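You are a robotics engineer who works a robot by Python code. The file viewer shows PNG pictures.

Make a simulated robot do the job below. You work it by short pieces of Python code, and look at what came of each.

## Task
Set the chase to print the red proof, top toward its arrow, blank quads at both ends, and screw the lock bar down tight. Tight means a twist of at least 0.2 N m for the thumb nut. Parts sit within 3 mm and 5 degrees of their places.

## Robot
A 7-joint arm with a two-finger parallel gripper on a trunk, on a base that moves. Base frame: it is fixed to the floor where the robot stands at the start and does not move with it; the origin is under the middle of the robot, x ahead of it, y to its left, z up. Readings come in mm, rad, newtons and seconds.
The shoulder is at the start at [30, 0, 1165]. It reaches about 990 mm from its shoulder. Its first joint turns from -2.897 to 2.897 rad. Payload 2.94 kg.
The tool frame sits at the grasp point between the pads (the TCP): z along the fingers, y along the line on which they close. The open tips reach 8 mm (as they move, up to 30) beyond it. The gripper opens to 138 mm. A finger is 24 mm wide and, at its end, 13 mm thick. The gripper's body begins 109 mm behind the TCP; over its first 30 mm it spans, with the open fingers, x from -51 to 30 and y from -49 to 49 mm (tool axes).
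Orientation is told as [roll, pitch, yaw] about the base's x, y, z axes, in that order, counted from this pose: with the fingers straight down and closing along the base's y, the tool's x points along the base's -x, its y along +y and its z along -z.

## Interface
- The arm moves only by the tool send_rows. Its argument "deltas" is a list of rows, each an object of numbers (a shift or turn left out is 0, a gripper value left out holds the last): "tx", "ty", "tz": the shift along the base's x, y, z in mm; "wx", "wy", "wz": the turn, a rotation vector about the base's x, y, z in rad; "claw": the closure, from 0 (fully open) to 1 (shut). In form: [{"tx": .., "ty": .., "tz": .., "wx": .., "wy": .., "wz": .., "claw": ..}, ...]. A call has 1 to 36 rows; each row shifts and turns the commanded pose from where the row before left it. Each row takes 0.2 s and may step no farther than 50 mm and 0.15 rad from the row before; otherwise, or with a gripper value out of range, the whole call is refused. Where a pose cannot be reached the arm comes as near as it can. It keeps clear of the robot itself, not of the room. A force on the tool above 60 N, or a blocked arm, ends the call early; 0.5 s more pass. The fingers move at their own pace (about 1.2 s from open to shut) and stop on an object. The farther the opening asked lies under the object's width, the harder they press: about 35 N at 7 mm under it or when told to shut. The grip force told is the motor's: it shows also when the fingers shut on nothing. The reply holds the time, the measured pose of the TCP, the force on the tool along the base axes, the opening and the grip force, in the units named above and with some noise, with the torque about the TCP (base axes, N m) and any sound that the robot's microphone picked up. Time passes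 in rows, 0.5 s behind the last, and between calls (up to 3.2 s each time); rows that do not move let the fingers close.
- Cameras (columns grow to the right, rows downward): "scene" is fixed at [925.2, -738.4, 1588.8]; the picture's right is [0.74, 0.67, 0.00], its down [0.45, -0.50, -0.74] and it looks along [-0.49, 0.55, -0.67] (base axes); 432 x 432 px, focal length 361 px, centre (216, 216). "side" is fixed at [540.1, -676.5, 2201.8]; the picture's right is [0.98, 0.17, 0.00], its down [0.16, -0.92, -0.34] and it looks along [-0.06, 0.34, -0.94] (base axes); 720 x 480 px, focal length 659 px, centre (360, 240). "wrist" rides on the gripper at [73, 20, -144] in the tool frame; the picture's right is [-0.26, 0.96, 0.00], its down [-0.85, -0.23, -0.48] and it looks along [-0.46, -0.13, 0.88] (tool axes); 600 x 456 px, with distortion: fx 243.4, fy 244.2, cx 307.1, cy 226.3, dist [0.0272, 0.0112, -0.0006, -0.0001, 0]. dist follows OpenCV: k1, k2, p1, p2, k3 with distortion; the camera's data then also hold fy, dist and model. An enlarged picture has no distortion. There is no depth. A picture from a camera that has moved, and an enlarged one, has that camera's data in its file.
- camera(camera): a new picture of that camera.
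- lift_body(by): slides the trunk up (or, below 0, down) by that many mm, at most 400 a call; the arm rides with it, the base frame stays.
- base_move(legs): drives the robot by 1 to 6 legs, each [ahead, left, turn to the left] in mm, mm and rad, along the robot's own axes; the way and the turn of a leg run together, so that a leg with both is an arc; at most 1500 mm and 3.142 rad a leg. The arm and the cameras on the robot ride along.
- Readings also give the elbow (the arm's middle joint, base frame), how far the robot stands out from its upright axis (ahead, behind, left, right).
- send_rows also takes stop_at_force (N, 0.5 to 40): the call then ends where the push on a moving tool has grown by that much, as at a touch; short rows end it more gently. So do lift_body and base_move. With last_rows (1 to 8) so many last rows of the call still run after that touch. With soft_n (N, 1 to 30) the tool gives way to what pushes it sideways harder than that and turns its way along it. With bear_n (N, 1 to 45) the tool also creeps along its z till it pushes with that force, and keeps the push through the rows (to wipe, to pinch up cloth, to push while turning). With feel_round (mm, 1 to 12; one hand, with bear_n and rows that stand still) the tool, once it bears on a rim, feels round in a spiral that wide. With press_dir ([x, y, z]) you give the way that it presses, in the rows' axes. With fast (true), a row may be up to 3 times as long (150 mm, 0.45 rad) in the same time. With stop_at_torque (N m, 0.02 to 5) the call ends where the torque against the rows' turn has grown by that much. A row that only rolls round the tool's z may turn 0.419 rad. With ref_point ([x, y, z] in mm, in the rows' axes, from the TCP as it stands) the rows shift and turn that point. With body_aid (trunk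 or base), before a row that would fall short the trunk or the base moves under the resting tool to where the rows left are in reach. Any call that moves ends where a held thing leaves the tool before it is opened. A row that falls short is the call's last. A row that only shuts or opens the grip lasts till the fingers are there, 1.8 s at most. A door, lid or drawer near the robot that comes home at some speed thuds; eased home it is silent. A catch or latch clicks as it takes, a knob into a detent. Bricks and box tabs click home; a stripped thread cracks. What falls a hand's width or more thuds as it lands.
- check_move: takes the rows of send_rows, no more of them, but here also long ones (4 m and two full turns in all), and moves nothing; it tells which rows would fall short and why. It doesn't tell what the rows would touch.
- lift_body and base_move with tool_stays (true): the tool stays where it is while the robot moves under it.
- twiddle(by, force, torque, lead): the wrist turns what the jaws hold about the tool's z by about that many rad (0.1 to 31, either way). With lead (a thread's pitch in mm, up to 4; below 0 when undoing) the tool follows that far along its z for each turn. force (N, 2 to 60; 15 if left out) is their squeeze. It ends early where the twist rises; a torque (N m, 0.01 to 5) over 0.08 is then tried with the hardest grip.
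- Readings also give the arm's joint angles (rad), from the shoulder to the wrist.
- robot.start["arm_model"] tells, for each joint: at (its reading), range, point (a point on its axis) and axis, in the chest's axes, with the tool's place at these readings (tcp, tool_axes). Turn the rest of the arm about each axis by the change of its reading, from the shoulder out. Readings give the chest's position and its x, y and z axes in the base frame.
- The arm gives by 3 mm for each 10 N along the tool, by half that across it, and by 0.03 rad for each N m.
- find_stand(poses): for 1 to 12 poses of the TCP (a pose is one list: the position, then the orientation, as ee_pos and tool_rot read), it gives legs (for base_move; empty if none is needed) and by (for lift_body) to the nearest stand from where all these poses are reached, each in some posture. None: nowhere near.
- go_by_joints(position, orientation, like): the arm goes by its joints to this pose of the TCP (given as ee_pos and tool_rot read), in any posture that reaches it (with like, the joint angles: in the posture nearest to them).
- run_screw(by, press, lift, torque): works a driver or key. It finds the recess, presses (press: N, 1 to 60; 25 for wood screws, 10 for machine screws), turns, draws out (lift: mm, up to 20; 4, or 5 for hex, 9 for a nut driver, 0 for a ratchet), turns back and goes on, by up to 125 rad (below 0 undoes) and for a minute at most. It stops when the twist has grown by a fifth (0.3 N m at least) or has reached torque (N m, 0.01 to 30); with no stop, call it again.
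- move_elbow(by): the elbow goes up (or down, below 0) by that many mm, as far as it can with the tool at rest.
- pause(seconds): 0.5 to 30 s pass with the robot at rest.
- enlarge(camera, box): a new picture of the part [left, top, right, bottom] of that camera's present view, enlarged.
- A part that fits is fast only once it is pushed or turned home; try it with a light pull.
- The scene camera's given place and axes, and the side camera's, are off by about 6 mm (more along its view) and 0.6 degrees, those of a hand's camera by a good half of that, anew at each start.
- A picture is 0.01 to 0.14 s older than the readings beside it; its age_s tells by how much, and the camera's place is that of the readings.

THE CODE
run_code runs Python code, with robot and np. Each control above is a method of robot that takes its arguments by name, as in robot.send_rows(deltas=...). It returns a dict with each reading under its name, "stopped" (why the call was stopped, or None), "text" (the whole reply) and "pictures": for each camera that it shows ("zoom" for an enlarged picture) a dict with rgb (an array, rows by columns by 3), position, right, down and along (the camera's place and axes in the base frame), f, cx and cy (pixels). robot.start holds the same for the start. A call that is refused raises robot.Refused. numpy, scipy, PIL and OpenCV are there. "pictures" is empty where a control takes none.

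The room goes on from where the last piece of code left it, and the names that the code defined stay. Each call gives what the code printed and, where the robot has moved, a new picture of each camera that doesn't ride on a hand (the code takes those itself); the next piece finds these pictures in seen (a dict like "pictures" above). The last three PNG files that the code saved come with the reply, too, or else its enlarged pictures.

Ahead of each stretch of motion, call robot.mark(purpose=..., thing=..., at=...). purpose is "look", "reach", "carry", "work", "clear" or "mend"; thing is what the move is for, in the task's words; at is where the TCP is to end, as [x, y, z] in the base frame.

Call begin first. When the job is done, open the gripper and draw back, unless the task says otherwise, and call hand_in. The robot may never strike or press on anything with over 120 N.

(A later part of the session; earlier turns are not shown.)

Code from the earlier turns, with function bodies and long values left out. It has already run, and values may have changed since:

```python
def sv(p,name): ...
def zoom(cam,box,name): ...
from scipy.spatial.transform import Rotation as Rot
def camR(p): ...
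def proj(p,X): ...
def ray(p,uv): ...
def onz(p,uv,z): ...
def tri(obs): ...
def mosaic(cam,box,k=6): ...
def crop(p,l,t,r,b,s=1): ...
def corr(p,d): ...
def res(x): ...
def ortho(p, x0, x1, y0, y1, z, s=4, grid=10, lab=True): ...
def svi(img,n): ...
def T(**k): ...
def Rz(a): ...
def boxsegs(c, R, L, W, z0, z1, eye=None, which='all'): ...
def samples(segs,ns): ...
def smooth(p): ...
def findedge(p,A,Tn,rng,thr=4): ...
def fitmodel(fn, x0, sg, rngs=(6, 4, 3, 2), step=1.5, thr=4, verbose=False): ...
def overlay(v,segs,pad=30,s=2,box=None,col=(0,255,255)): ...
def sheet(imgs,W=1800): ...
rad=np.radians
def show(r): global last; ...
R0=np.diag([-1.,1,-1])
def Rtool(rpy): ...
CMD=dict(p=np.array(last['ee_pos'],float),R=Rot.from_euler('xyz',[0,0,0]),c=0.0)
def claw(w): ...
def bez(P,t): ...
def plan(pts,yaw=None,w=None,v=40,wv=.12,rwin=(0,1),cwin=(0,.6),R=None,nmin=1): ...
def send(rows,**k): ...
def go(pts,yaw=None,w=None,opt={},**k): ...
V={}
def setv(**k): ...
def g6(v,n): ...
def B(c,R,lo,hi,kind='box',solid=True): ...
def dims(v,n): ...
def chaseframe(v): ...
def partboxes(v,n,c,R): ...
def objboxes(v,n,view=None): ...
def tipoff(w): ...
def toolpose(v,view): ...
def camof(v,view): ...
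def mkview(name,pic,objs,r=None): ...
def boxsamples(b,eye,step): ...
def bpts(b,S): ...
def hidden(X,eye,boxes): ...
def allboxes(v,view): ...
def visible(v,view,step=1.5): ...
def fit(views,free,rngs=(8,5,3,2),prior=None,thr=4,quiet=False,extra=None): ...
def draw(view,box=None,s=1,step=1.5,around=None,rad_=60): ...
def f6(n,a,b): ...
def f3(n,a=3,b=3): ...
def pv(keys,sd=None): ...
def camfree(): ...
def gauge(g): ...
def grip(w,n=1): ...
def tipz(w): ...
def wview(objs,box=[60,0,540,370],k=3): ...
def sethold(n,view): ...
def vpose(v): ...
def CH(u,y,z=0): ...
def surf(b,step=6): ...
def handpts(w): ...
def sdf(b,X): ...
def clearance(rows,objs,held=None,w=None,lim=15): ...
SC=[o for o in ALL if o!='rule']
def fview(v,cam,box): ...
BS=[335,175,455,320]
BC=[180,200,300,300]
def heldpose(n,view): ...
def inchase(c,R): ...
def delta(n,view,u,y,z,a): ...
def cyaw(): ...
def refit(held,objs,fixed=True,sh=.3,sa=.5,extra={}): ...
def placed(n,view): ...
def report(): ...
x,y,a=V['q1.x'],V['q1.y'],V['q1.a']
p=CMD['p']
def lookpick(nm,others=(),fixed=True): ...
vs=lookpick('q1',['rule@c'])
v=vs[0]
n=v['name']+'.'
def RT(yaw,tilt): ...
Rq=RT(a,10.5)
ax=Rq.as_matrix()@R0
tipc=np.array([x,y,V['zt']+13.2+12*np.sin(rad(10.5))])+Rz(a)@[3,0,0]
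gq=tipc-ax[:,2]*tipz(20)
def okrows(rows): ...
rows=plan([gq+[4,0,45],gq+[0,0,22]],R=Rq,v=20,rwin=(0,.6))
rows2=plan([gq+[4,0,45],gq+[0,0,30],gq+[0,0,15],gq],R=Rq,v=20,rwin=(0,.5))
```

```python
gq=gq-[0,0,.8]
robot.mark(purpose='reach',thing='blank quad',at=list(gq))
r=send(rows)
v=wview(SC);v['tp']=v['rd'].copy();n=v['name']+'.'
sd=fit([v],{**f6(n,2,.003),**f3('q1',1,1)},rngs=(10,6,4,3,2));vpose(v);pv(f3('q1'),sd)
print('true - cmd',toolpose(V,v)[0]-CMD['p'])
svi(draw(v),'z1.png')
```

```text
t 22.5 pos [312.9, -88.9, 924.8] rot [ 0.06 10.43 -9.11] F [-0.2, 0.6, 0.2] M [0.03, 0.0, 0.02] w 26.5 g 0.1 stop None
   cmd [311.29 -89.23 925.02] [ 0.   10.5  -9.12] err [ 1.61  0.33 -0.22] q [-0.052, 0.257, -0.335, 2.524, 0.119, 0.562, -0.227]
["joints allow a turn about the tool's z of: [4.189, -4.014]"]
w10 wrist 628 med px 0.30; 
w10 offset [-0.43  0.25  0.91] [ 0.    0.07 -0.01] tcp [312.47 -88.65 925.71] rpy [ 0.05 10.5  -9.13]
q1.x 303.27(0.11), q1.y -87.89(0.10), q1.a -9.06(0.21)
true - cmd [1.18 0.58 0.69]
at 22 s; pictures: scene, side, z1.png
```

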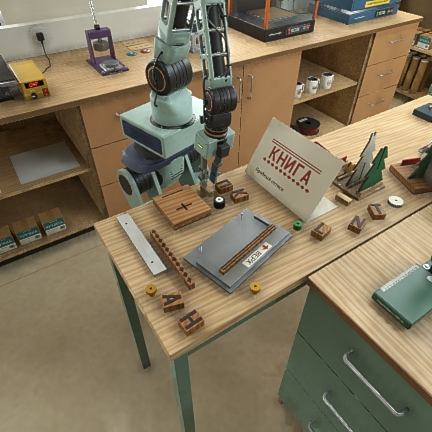

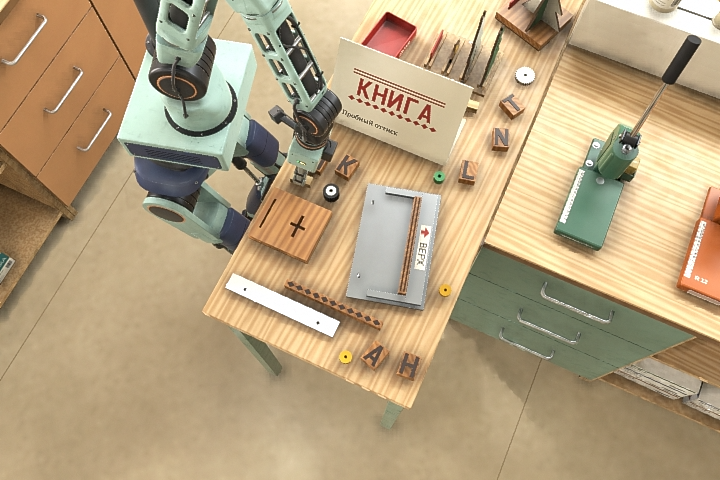

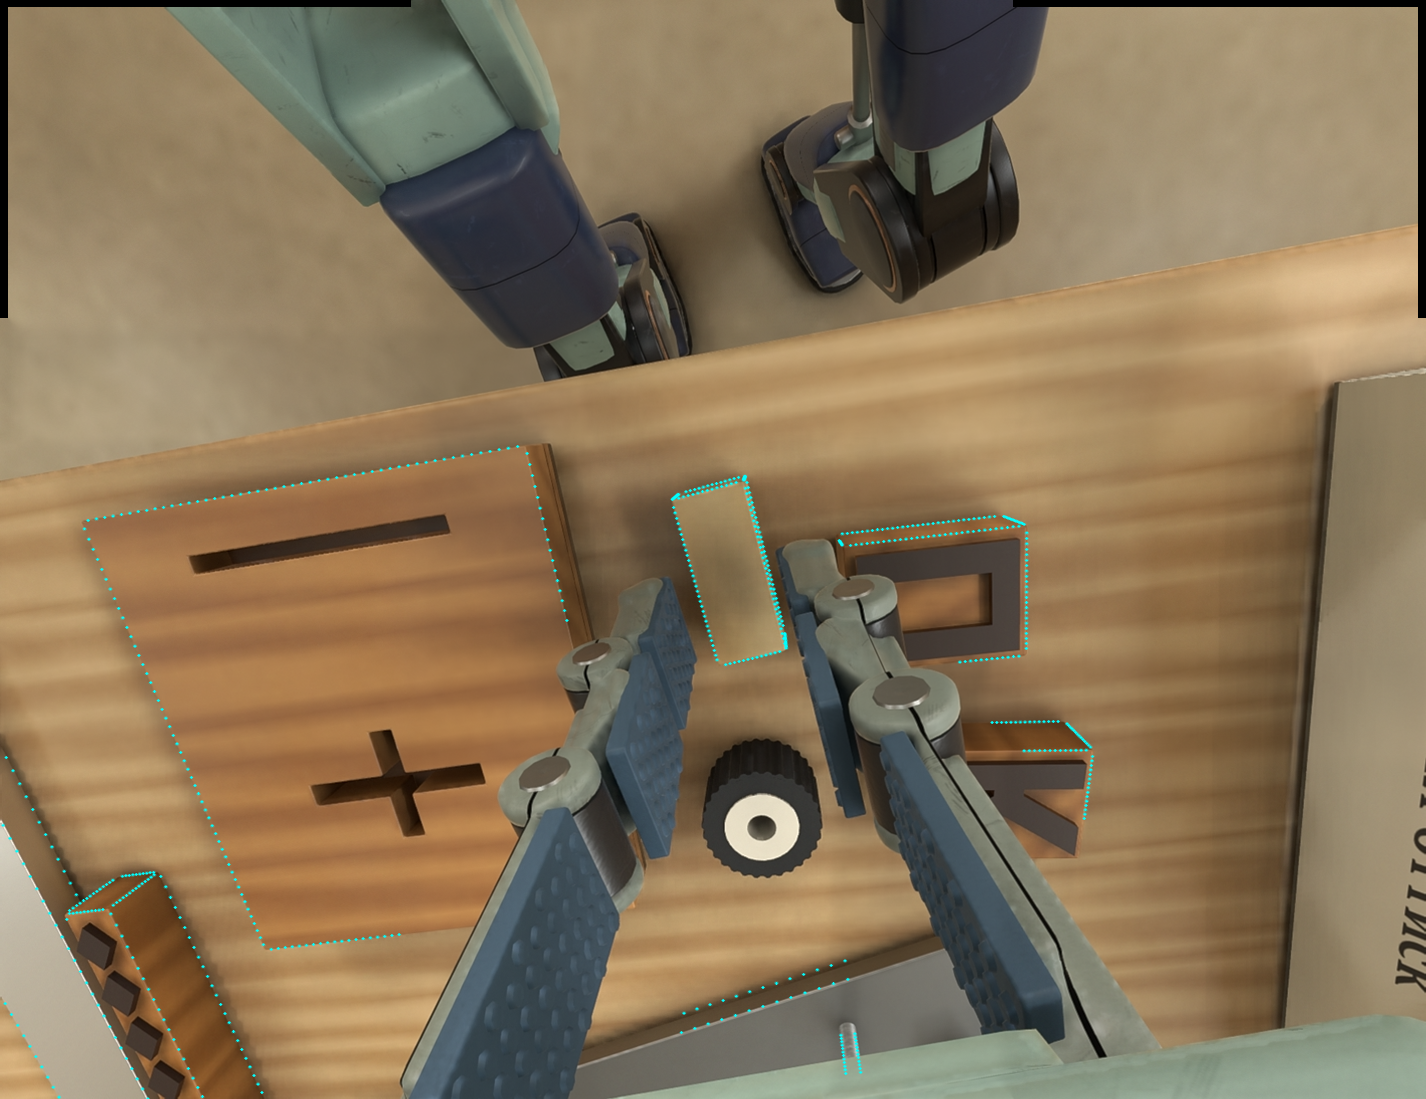

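```python
def resync(v,k=.7): CMD['p']=CMD['p']+k*(toolpose(V,v)[0]-CMD['p'])
resync(v,.9)
def take(nm,g,w,yaw=None,v_=12):
    rows=plan([g],yaw=yaw,v=v_,rwin=(0,.5))+[dict(claw=claw(w))]
    assert okrows(rows)
    r=send(rows[:-1]+[{'tx':0}]+rows[-1:])
    v=wview(SC);n=v['name']+'.'
    sd=fit([v],{**f6(n,1.5,.003),**f3(nm,1.5,1.5)},rngs=(10,6,4,3,2));vpose(v);pv(f3(nm),sd);sethold(nm,v);SC.remove(nm)
    svi(draw(v),'z1.png');return v
vg=take('q1',gq,14)
```

```text
t 24.1 pos [310.1, -90.1, 901.7] rot [ 0.06 10.54 -9.22] F [-0.4, -0.1, 0.0] M [0.0, 0.01, 0.0] w 20.0 g 27.1 stop None
   cmd [311.29 -89.23 902.22] [ 0.   10.5  -9.12] err [-1.19 -0.87 -0.52] q [-0.016, 0.34, -0.3, 2.531, 0.173, 0.475, -0.278]
['mean force: [0.08, -0.08, 0.37]', "joints allow a turn about the tool's z of: [4.189, -4.014]"]
w11 wrist 483 med px 0.39; 
w11 offset [-0.33  0.4  -1.19] [0.02 0.07 0.02] tcp [310.96 -88.82 901.03] rpy [ 0.07 10.62 -9.21]
q1.x 303.65(0.10), q1.y -87.51(0.17), q1.a -10.02(0.41)
hold q1 [  0.32   0.07 -41.99   0.08 -10.62  -0.82]
at 24 s; pictures: scene, side, z1.png
```

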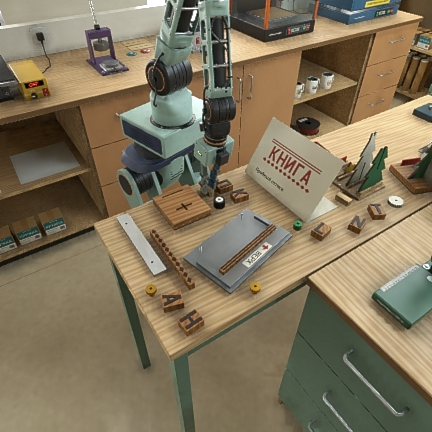

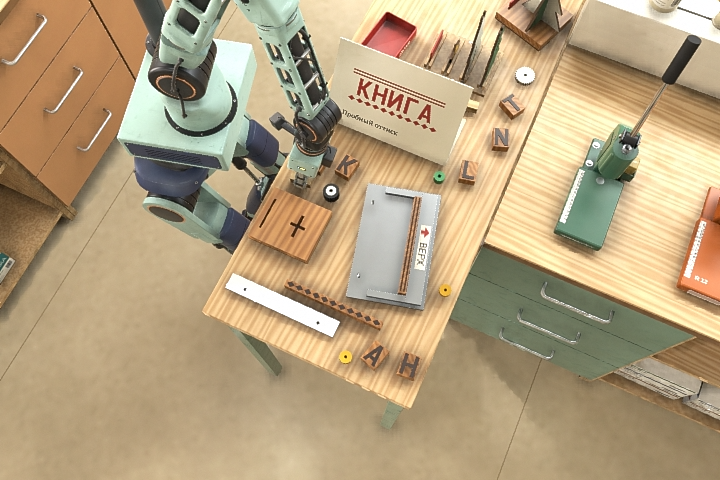

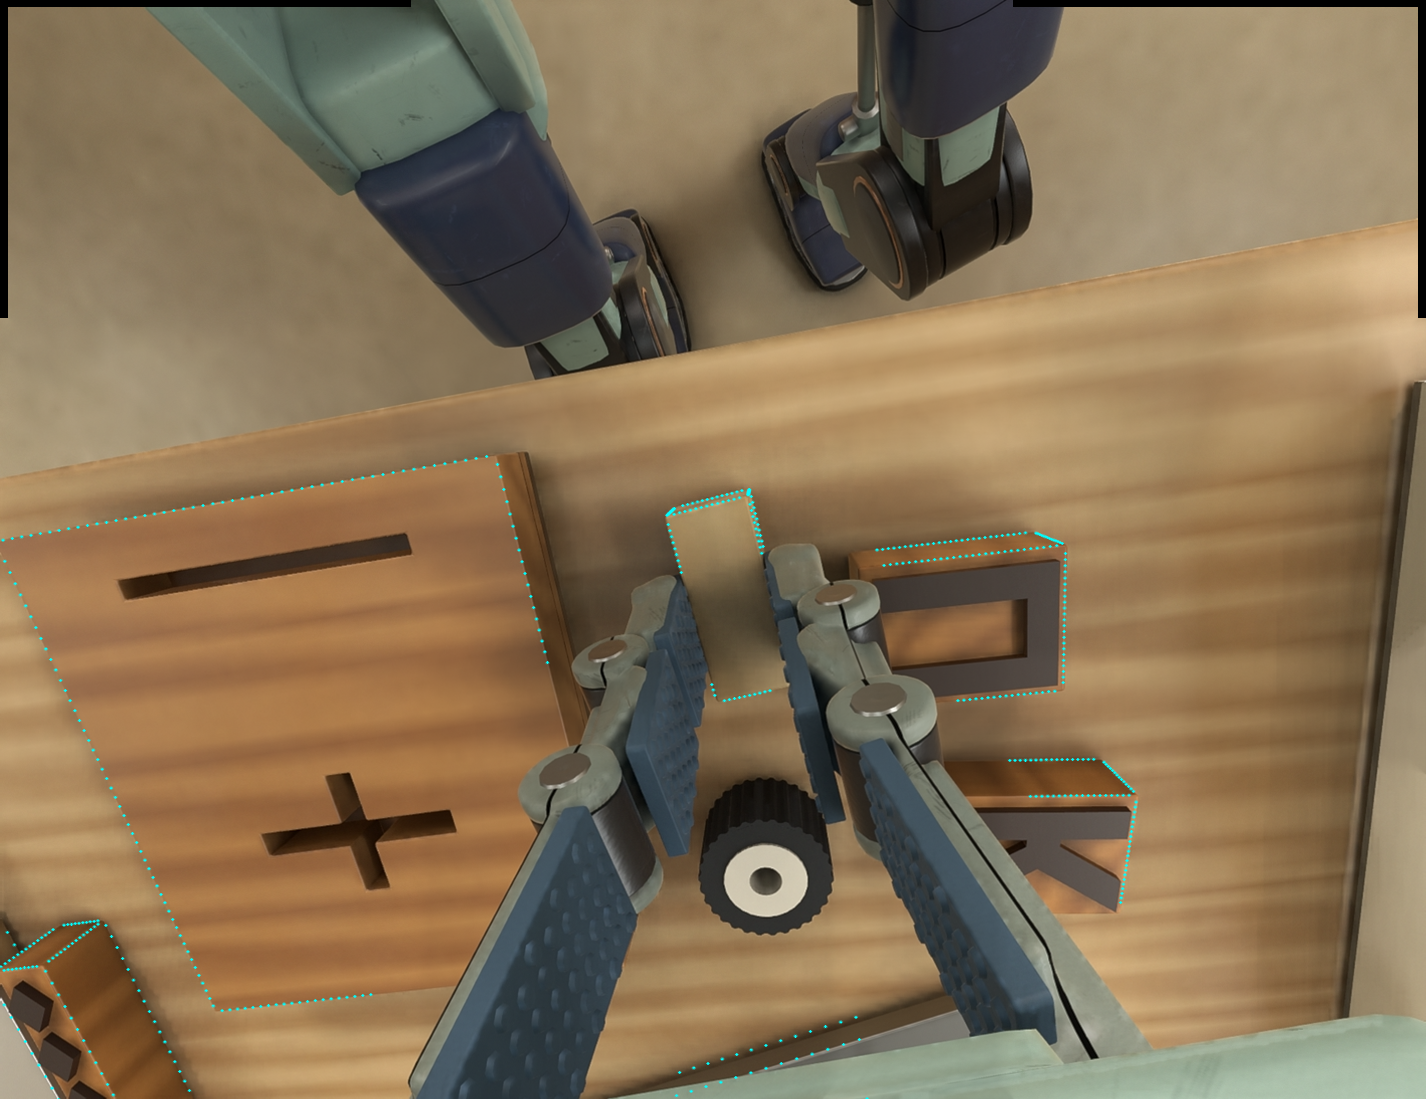

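```python
setv(qW=19.9);V['h_q1.5']=0.
def toolfor(nm,u,y,z,a):
    h=g6(V,'h_'+nm+'.');Rp=Rot.from_matrix(Rz(V['ch.a']+a));R=Rp*Rot.from_euler('xyz',h[3:],degrees=True).inv()
    return CH(u,y,z)-R.apply(h[:3]),R
tg,Rg=toolfor('q1',45,-98.5,7,0);p=CMD['p'];print(tg,Rg.as_euler('xyz',degrees=True))
rows=plan([p+[0,0,55],p+[50,-45,70],tg+[-20,20,60],tg+[0,0,30],tg],R=Rg,v=36,rwin=(.2,.8))
if clearance(rows,SC,'q1',20)>2 and okrows(rows):
    robot.mark(purpose='carry',thing='blank quad',at=list(toolfor('q1',41.5,-101.4,.5,0)[0]))
    r=send(rows)
    vs=refit('q1',SC)
    c=heldpose('q1',vs[0])[0]
    svi(sheet([draw(vs[0],around=c,rad_=70,s=1.6),draw(vs[1],around=c,s=2.5),draw(vs[2],around=c,s=2.5)]),'z1.png')
```

```text
[ 533.7  -300.95  917.24] [-0.09 10.62 -0.37]
clearance (15 rows): {('hand', 'P'): (5.9, 0), ('held', 'rule@c'): (3.9, 14), ('held', 'ch'): (3.2, 14), ('hand', 'ch'): (6.9, 14), ('hand', 'rule@c'): (13.0, 14)}
t 27.6 pos [532.4, -301.3, 916.8] rot [ 0.   10.83 -0.4 ] F [-1.0, -0.4, -0.8] M [-0.03, 0.02, 0.01] w 20.0 g 21.2 stop None
   cmd [ 533.7  -300.95  917.24] [-0.09 10.62 -0.37] err [-1.3  -0.35 -0.44] q [0.29, 0.824, -0.335, 1.504, 0.175, 1.012, -0.639]
["joints allow a turn about the tool's z of: [4.189, -3.142]"]
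w12 wrist 1186 med px 0.35; w12 scene 1047 med px 0.36; w12 side 675 med px 0.31; 
w12 offset [-0.84 -0.13 -0.15] [-0.08 -0.06  0.04] tcp [ 532.85 -301.08  917.08] rpy [-0.08 10.77 -0.37]
in hand [  0.26   0.16 -41.99   0.14 -10.6   -0.17] in chase [ 46.01 -98.55   6.87] [ 0.03  0.17 -0.17]
at 28 s; pictures: scene, side, z1.png
```

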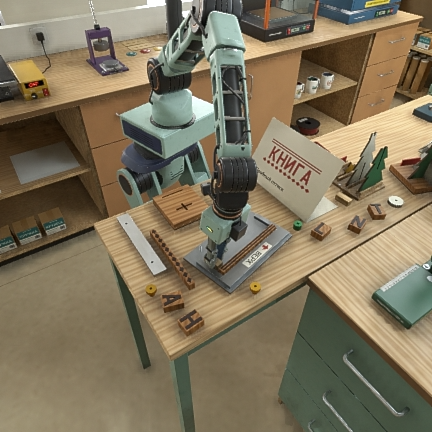

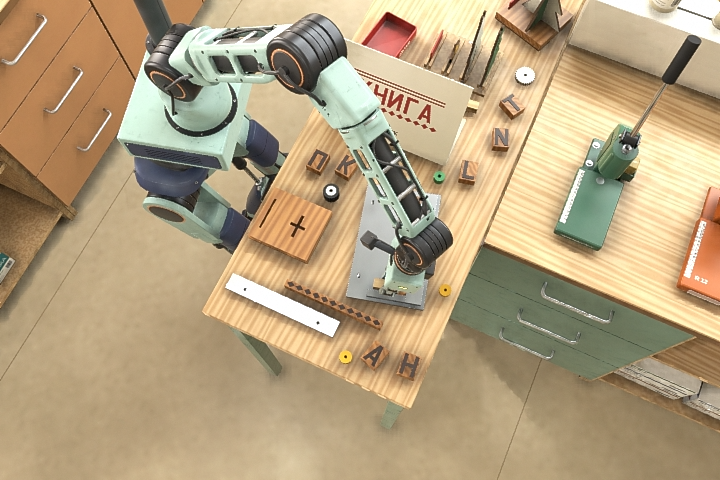

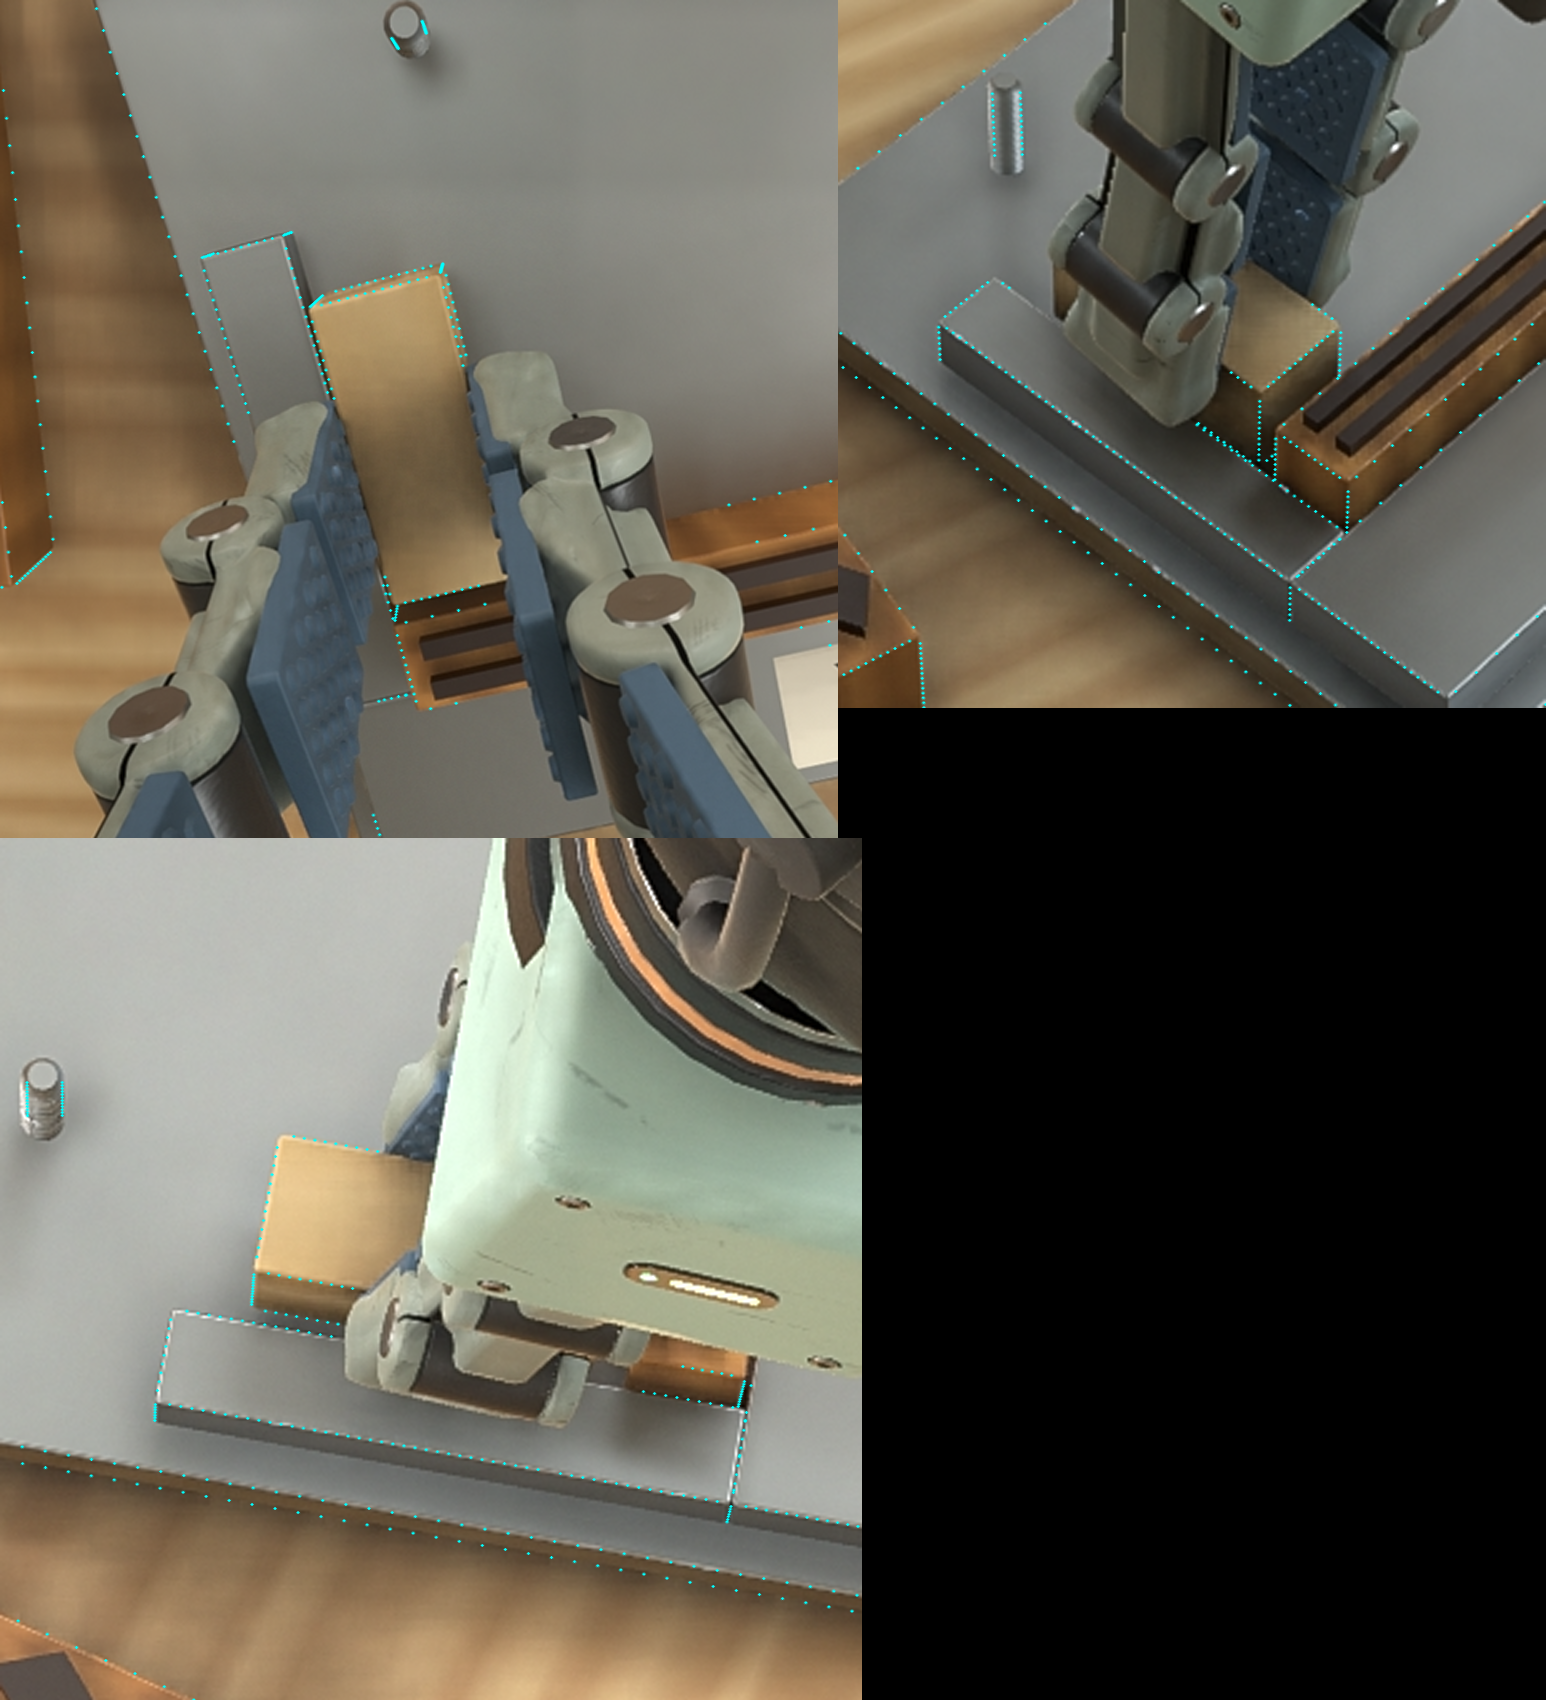

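```python
def setdown(nm,view,u,y,z,a,mid=None,force=6,v=3,da_min=.25):
    d,da=delta(nm,view,u,y,z,a);p=CMD['p']
    if abs(da)<da_min:da=0
    pts=[p+delta(nm,view,*m,a)[0] for m in (mid or [])]+[p+d]
    print('delta',d,da)
    return go(pts,R=Rot.from_euler('z',da,degrees=True)*CMD['R'],v=v,rwin=(0,.4),opt=dict(stop_at_force=force))
def show3(vs,c,name='z1.png'):
    svi(sheet([draw(vs[0],around=c,rad_=70,s=1.4),draw(vs[1],around=c,rad_=50,s=2.2),draw(vs[2],around=c,rad_=50,s=2)],2000),name)
r=setdown('q1',vs[0],41.4,-101.7,.7,0,mid=[(42,-101.3,3)])
vs=refit('q1',SC);show3(vs,heldpose('q1',vs[0])[0])
```

```text
delta [ 4.59 -3.18 -6.17] 0
t 28.7 pos [536.5, -305.2, 912.1] rot [ 0.06 10.77 -0.34] F [-1.9, 1.1, 2.2] M [-0.02, 0.04, 0.0] w 20.0 g 20.6 stop None
   cmd [ 538.29 -304.14  911.06] [-0.09 10.62 -0.37] err [-1.79 -1.06  1.04] q [0.295, 0.846, -0.33, 1.477, 0.176, 1.018, -0.639]
["joints allow a turn about the tool's z of: [4.189, -3.142]"]
w13 wrist 1184 med px 0.38; w13 scene 994 med px 0.35; w13 side 601 med px 0.30; 
w13 offset [-0.8   0.38  0.14] [-0.1   0.03  0.03] tcp [ 537.48 -303.76  911.21] rpy [-0.04 10.8  -0.33]
in hand [  0.27   0.21 -42.11   0.06 -10.68  -0.21] in chase [  41.41 -101.11    0.89] [-0.02  0.13 -0.17]
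at 29 s; pictures: scene, side, z1.png
```

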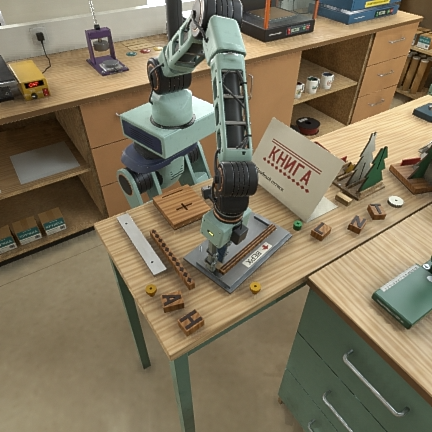

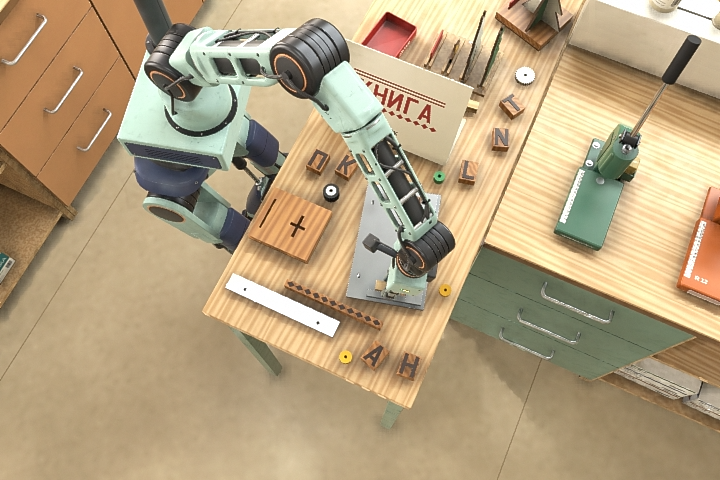

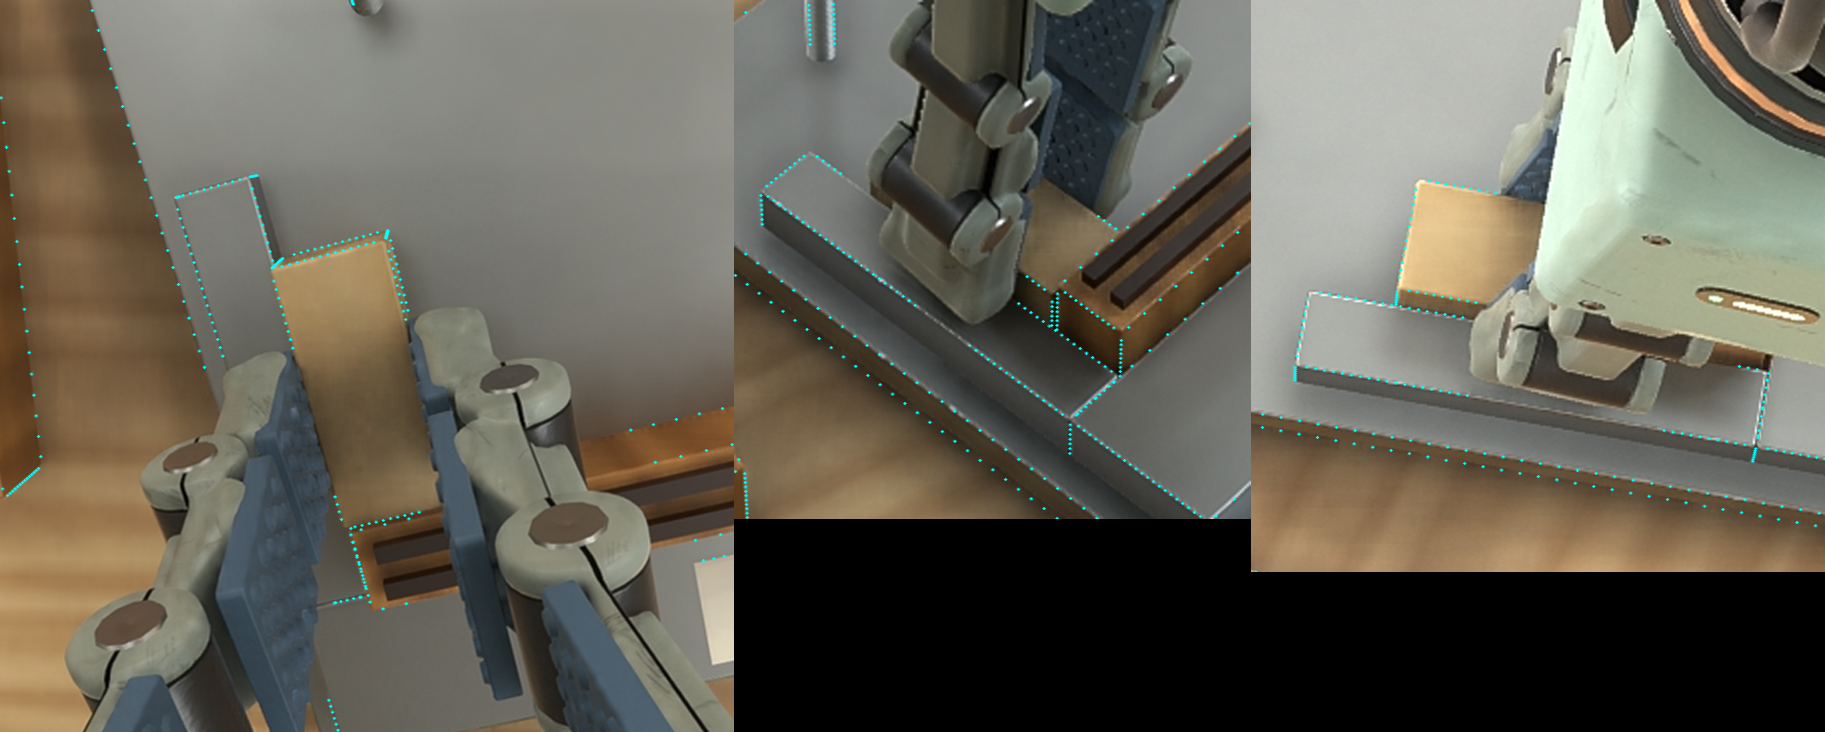

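```python
placed('q1',vs[0])
robot.mark(purpose='clear',thing='blank quad',at=list(CMD['p']+[0,0,40]))
r=grip(29)
x,y,a=V['q2.x'],V['q2.y'],V['q2.a'];p=CMD['p'];print(x,y,a)
rows=plan([p+[0,0,55],[610,-170,985],[715,60,985],[690,y-3,980],[x,y,972],[x,y,935]],R=RT(a,0),rwin=(.15,.6),v=42)
if clearance(rows,SC,lim=30)>0.3 and okrows(rows):
    robot.mark(purpose='reach',thing='second blank quad',at=[x,y,901])
    r=send(rows)
    v=wview(SC,box=[0,0,600,380]);n=v['name']+'.'
    vs=[v,fview(v,'scene',[310,150,410,245])]
    sd=fit(vs,{**f6(n,1.5,.003),**f3('q2',1,1)},rngs=(10,6,4,3,2));vpose(v);pv(f3('q2'),sd)
    svi(draw(v),'z1.png');sv(mosaic('scene',[280,60,424,240],k=4),'z2.png')
```

```text
t 29.3 pos [537.0, -304.6, 911.6] rot [-0.06 10.77 -0.34] F [-0.6, 0.8, 2.5] M [-0.02, 0.02, -0.02] w 29.1 g 0.2 stop None
   cmd [ 538.29 -304.14  911.06] [-0.09 10.62 -0.37] err [-1.29 -0.46  0.54] q [0.297, 0.848, -0.33, 1.473, 0.176, 1.019, -0.637]
['mean force: [-1.27, 1.14, 2.61]', "joints allow a turn about the tool's z of: [4.189, -3.142]"]
644.6387725427838 165.70495912877837 -8.827230917651946
clearance (20 rows): {('hand', 'ch'): (1.6, 0), ('hand', 'rule@c'): (7.8, 0), ('hand', 'q1@c'): (4.0, 0), ('hand', 'proof'): (13.8, 19), ('hand', 'treelow'): (12.7, 18), ('hand', 'treemid'): (22.9, 19), ('hand', 'rackrails'): (20.6, 19), ('hand', 'q2'): (27.4, 19)}
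t 33.8 pos [644.5, 165.9, 933.3] rot [ 0.    0.23 -8.82] F [-0.7, -0.6, 0.7] M [-0.02, -0.01, 0.0] w 29.1 g 0.0 stop None
   cmd [644.64 165.7  935.  ] [ 0.    0.   -8.83] err [-0.14  0.2  -1.7 ] q [-0.515, 0.831, -0.291, 1.401, 0.267, 0.949, 0.309]
["joints allow a turn about the tool's z of: [3.142, -4.014]"]
w14 wrist 386 med px 0.24; w14 scene 690 med px 0.20; 
w14 offset [-0.11  0.96 -0.31] [0.03 0.09 0.07] tcp [644.53 166.67 934.69] rpy [ 0.02  0.32 -8.75]
q2.x 644.76(0.13), q2.y 165.79(0.13), q2.a -8.99(0.23)
at 34 s; pictures: scene, side, z1.png, z2.png
```

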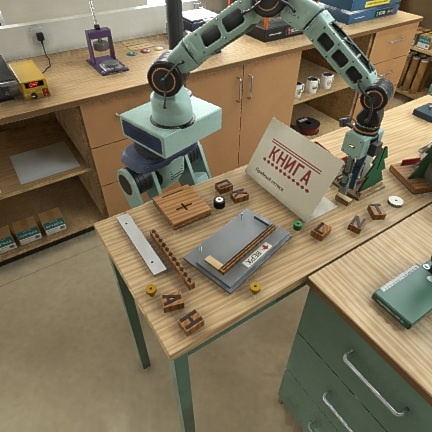

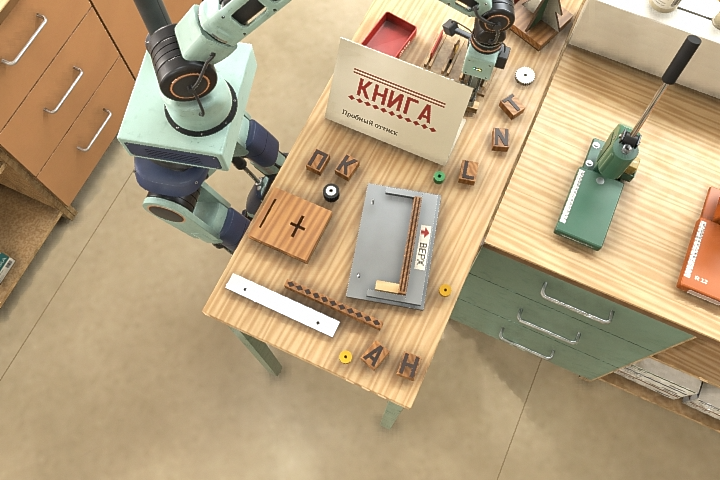

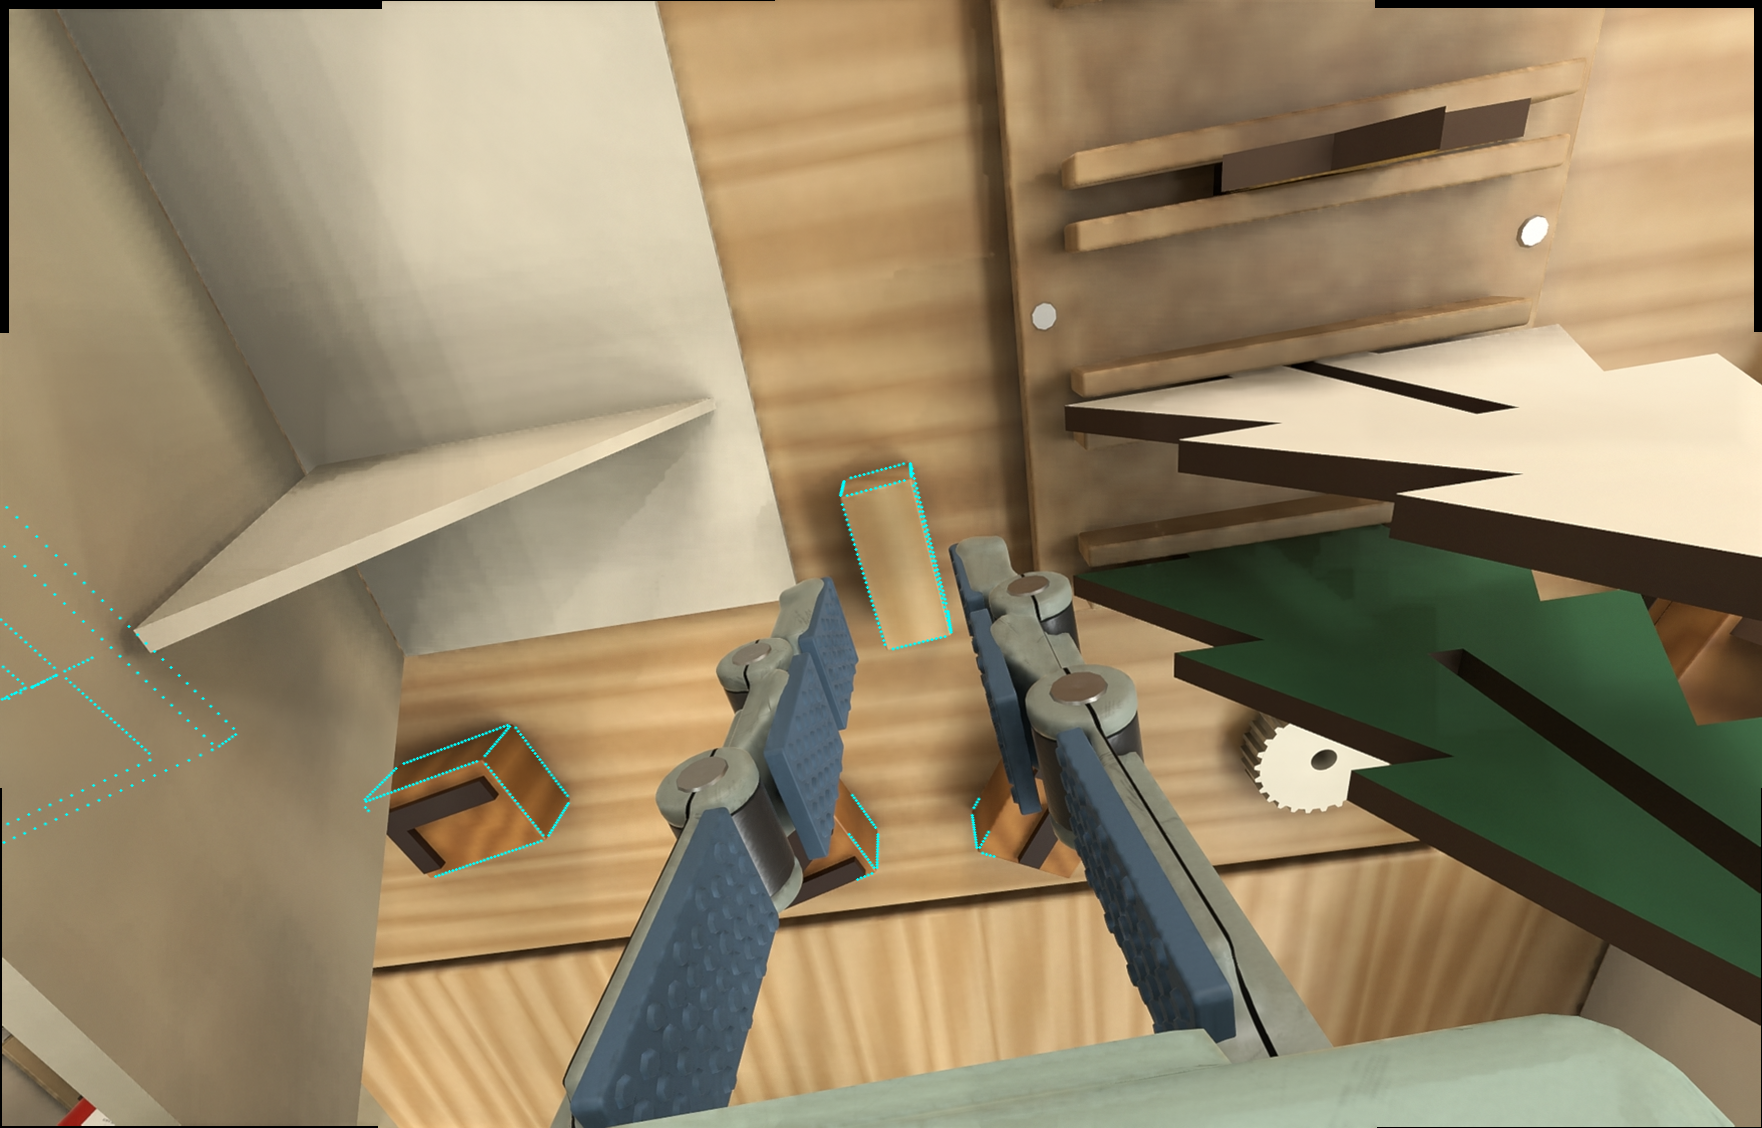

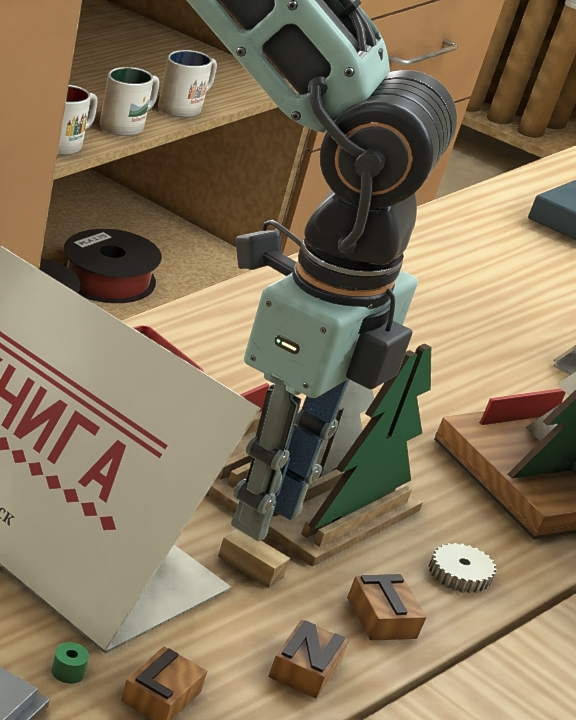

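```python
resync(v,.6)
x,y,a=V['q2.x'],V['q2.y'],V['q2.a']
clearance(plan([[x,y,901]]),SC)
vg=take('q2',[x,y,901],14);V['h_q2.5']=0.
tg,Rg=toolfor('q2',45,98.5,7,0);p=CMD['p']
rows=plan([p+[0,0,60],[695,y-5,978],[715,60,980],tg+[40,35,62],tg+[0,0,45],tg],R=Rg,v=36,rwin=(.3,.8))
if last['width']>18 and clearance(rows,SC,'q2',20)>2 and okrows(rows):
    robot.mark(purpose='carry',thing='second blank quad',at=list(toolfor('q2',41.2,101.4,.5,0)[0]))
    r=send(rows)
    vs=refit('q2',SC,extra={**f3('q1@c',1,1),**f3('rule@c',1,1)});report()
    show3(vs,heldpose('q2',vs[0])[0])
```

```text
clearance (2 rows): {('hand', 'proof'): (11.5, 1), ('hand', 'treelow'): (12.4, 0), ('hand', 'rackrails'): (7.7, 1), ('hand', 'q2'): (4.4, 1), ('hand', 'rack'): (12.6, 1)}
t 35.6 pos [643.7, 164.4, 900.3] rot [ 0.    0.23 -8.82] F [-1.1, 0.3, 0.5] M [0.04, -0.03, 0.0] w 20.2 g 26.9 stop None
   cmd [644.76 165.79 901.  ] [ 0.    0.   -8.83] err [-1.06 -1.39 -0.7 ] q [-0.504, 0.885, -0.276, 1.408, 0.278, 0.89, 0.302]
['mean force: [-0.15, 0.14, -0.26]', "joints allow a turn about the tool's z of: [3.142, -4.014]"]
w15 wrist 264 med px 0.22; 
w15 offset [-0.47  0.25 -0.42] [0.01 0.05 0.05] tcp [644.29 166.05 900.58] rpy [ 0.    0.28 -8.77]
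q2.x 644.83(0.35), q2.y 166.22(0.28), q2.a -8.20(0.31)
hold q2 [  0.71   0.25 -40.87  -0.    -0.28   0.57]
clearance (18 rows): {('hand', 'proof'): (11.4, 0), ('hand', 'rackrails'): (12.3, 0), ('held', 'rule@c'): (3.8, 15), ('held', 'ch'): (3.1, 16), ('hand', 'ch'): (8.1, 17)}
t 39.7 pos [526.1, -105.7, 916.1] rot [-0.23  0.23 -0.52] F [-0.4, -0.2, 0.2] M [-0.01, 0.0, 0.0] w 20.2 g 21.6 stop None
   cmd [ 526.99 -104.16  916.78] [ 0.    0.28 -0.36] err [-0.89 -1.54 -0.68] q [-0.051, 0.559, -0.281, 1.988, 0.244, 0.632, -0.377]
["joints allow a turn about the tool's z of: [4.014, -3.665]"]
w16 wrist 857 med px 0.38; w16 scene 1256 med px 0.32; w16 side 1268 med px 0.25; 
w16 offset [-0.33  0.07 -0.38] [ 0.   -0.06 -0.  ] tcp [ 526.66 -104.08  916.41] rpy [-0.22  0.17 -0.52]
in hand [  0.73   0.2  -40.59  -0.04  -0.68   0.09] in chase [45.23 98.35  6.9 ] [-0.26 -0.51 -0.07]
  rule@c  u 8.88 y -0.16 z 0.48 a -90.15
  q1@c    u 41.34 y -101.06 z 0.48 a -0.33
at 40 s; pictures: scene, side, z1.png
```

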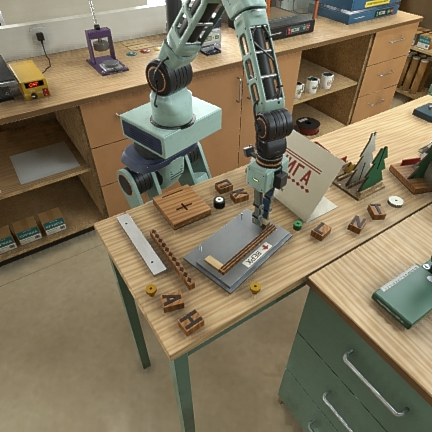

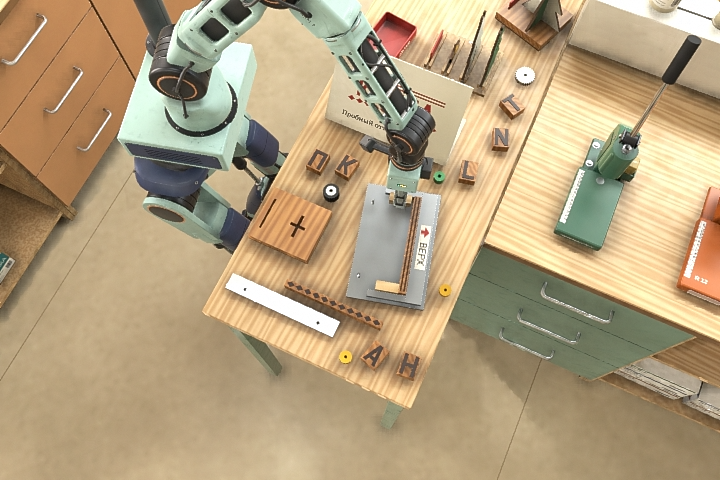

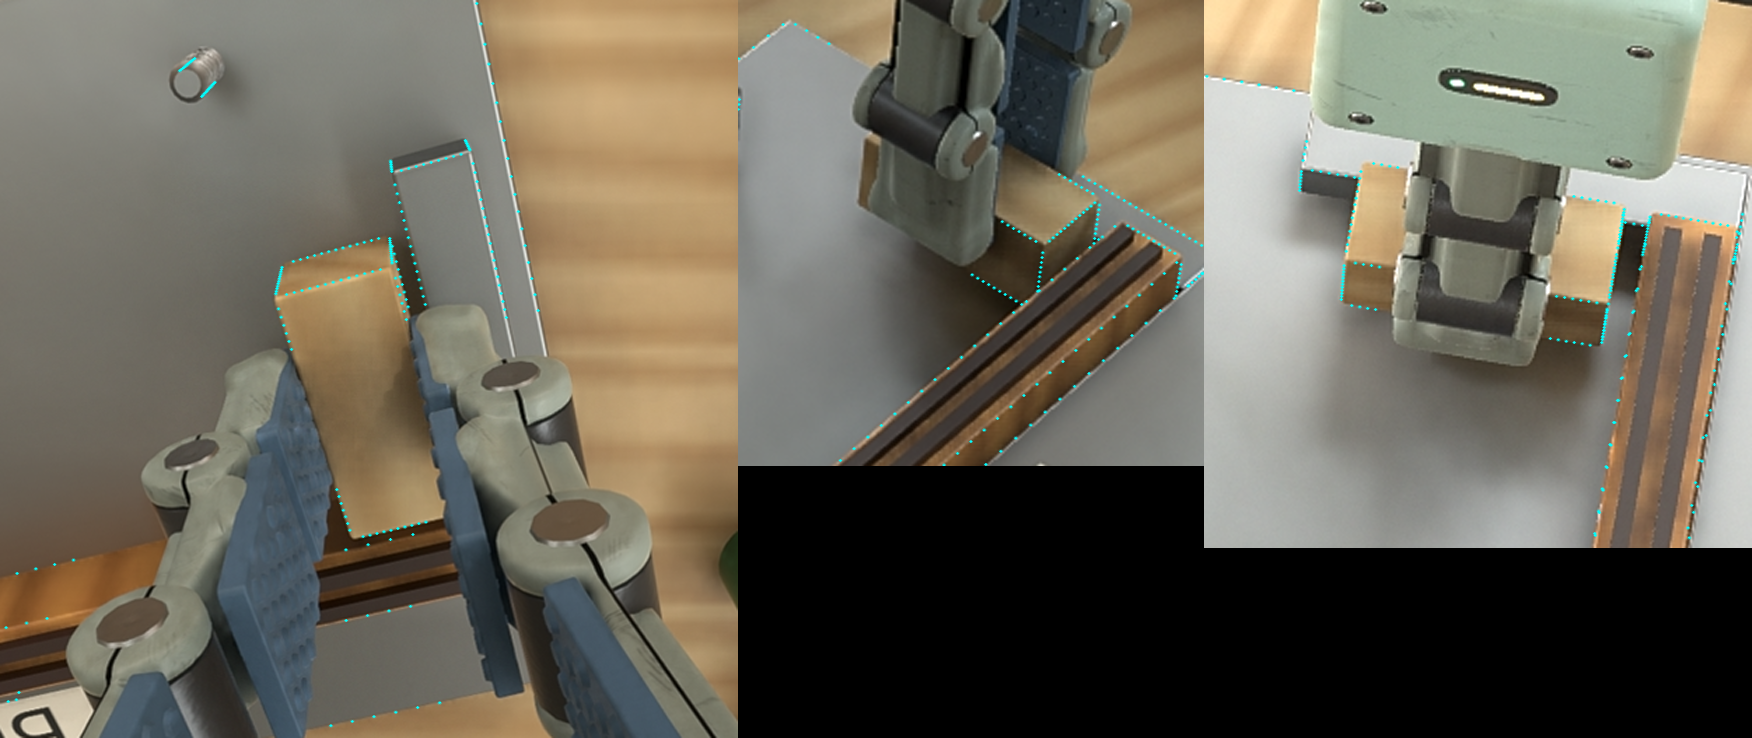

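```python
r=setdown('q2',vs[0],41.0,102.3,.8,0,mid=[(42,101.8,3.5)])
vs=refit('q2',SC);show3(vs,heldpose('q2',vs[0])[0])
```

```text
delta [ 4.26  3.93 -6.1 ] 0
t 40.8 pos [530.7, -102.2, 910.5] rot [-0.23  0.23 -0.52] F [-0.1, -0.3, -0.5] M [-0.05, -0.01, 0.02] w 20.2 g 21.5 stop None
   cmd [ 531.25 -100.23  910.68] [ 0.    0.28 -0.36] err [-0.55 -1.97 -0.18] q [-0.056, 0.578, -0.276, 1.974, 0.248, 0.627, -0.37]
["joints allow a turn about the tool's z of: [4.014, -3.665]"]
w17 wrist 780 med px 0.32; w17 scene 1232 med px 0.32; w17 side 1271 med px 0.26; 
w17 offset [-0.19 -0.64 -0.02] [-0.02 -0.13 -0.  ] tcp [ 531.05 -100.87  910.66] rpy [-0.25  0.1  -0.52]
in hand [  0.7    0.25 -40.58  -0.15  -0.71   0.21] in chase [ 40.83 101.63   1.18] [-0.4  -0.61  0.05]
at 41 s; pictures: scene, side, z1.png
```

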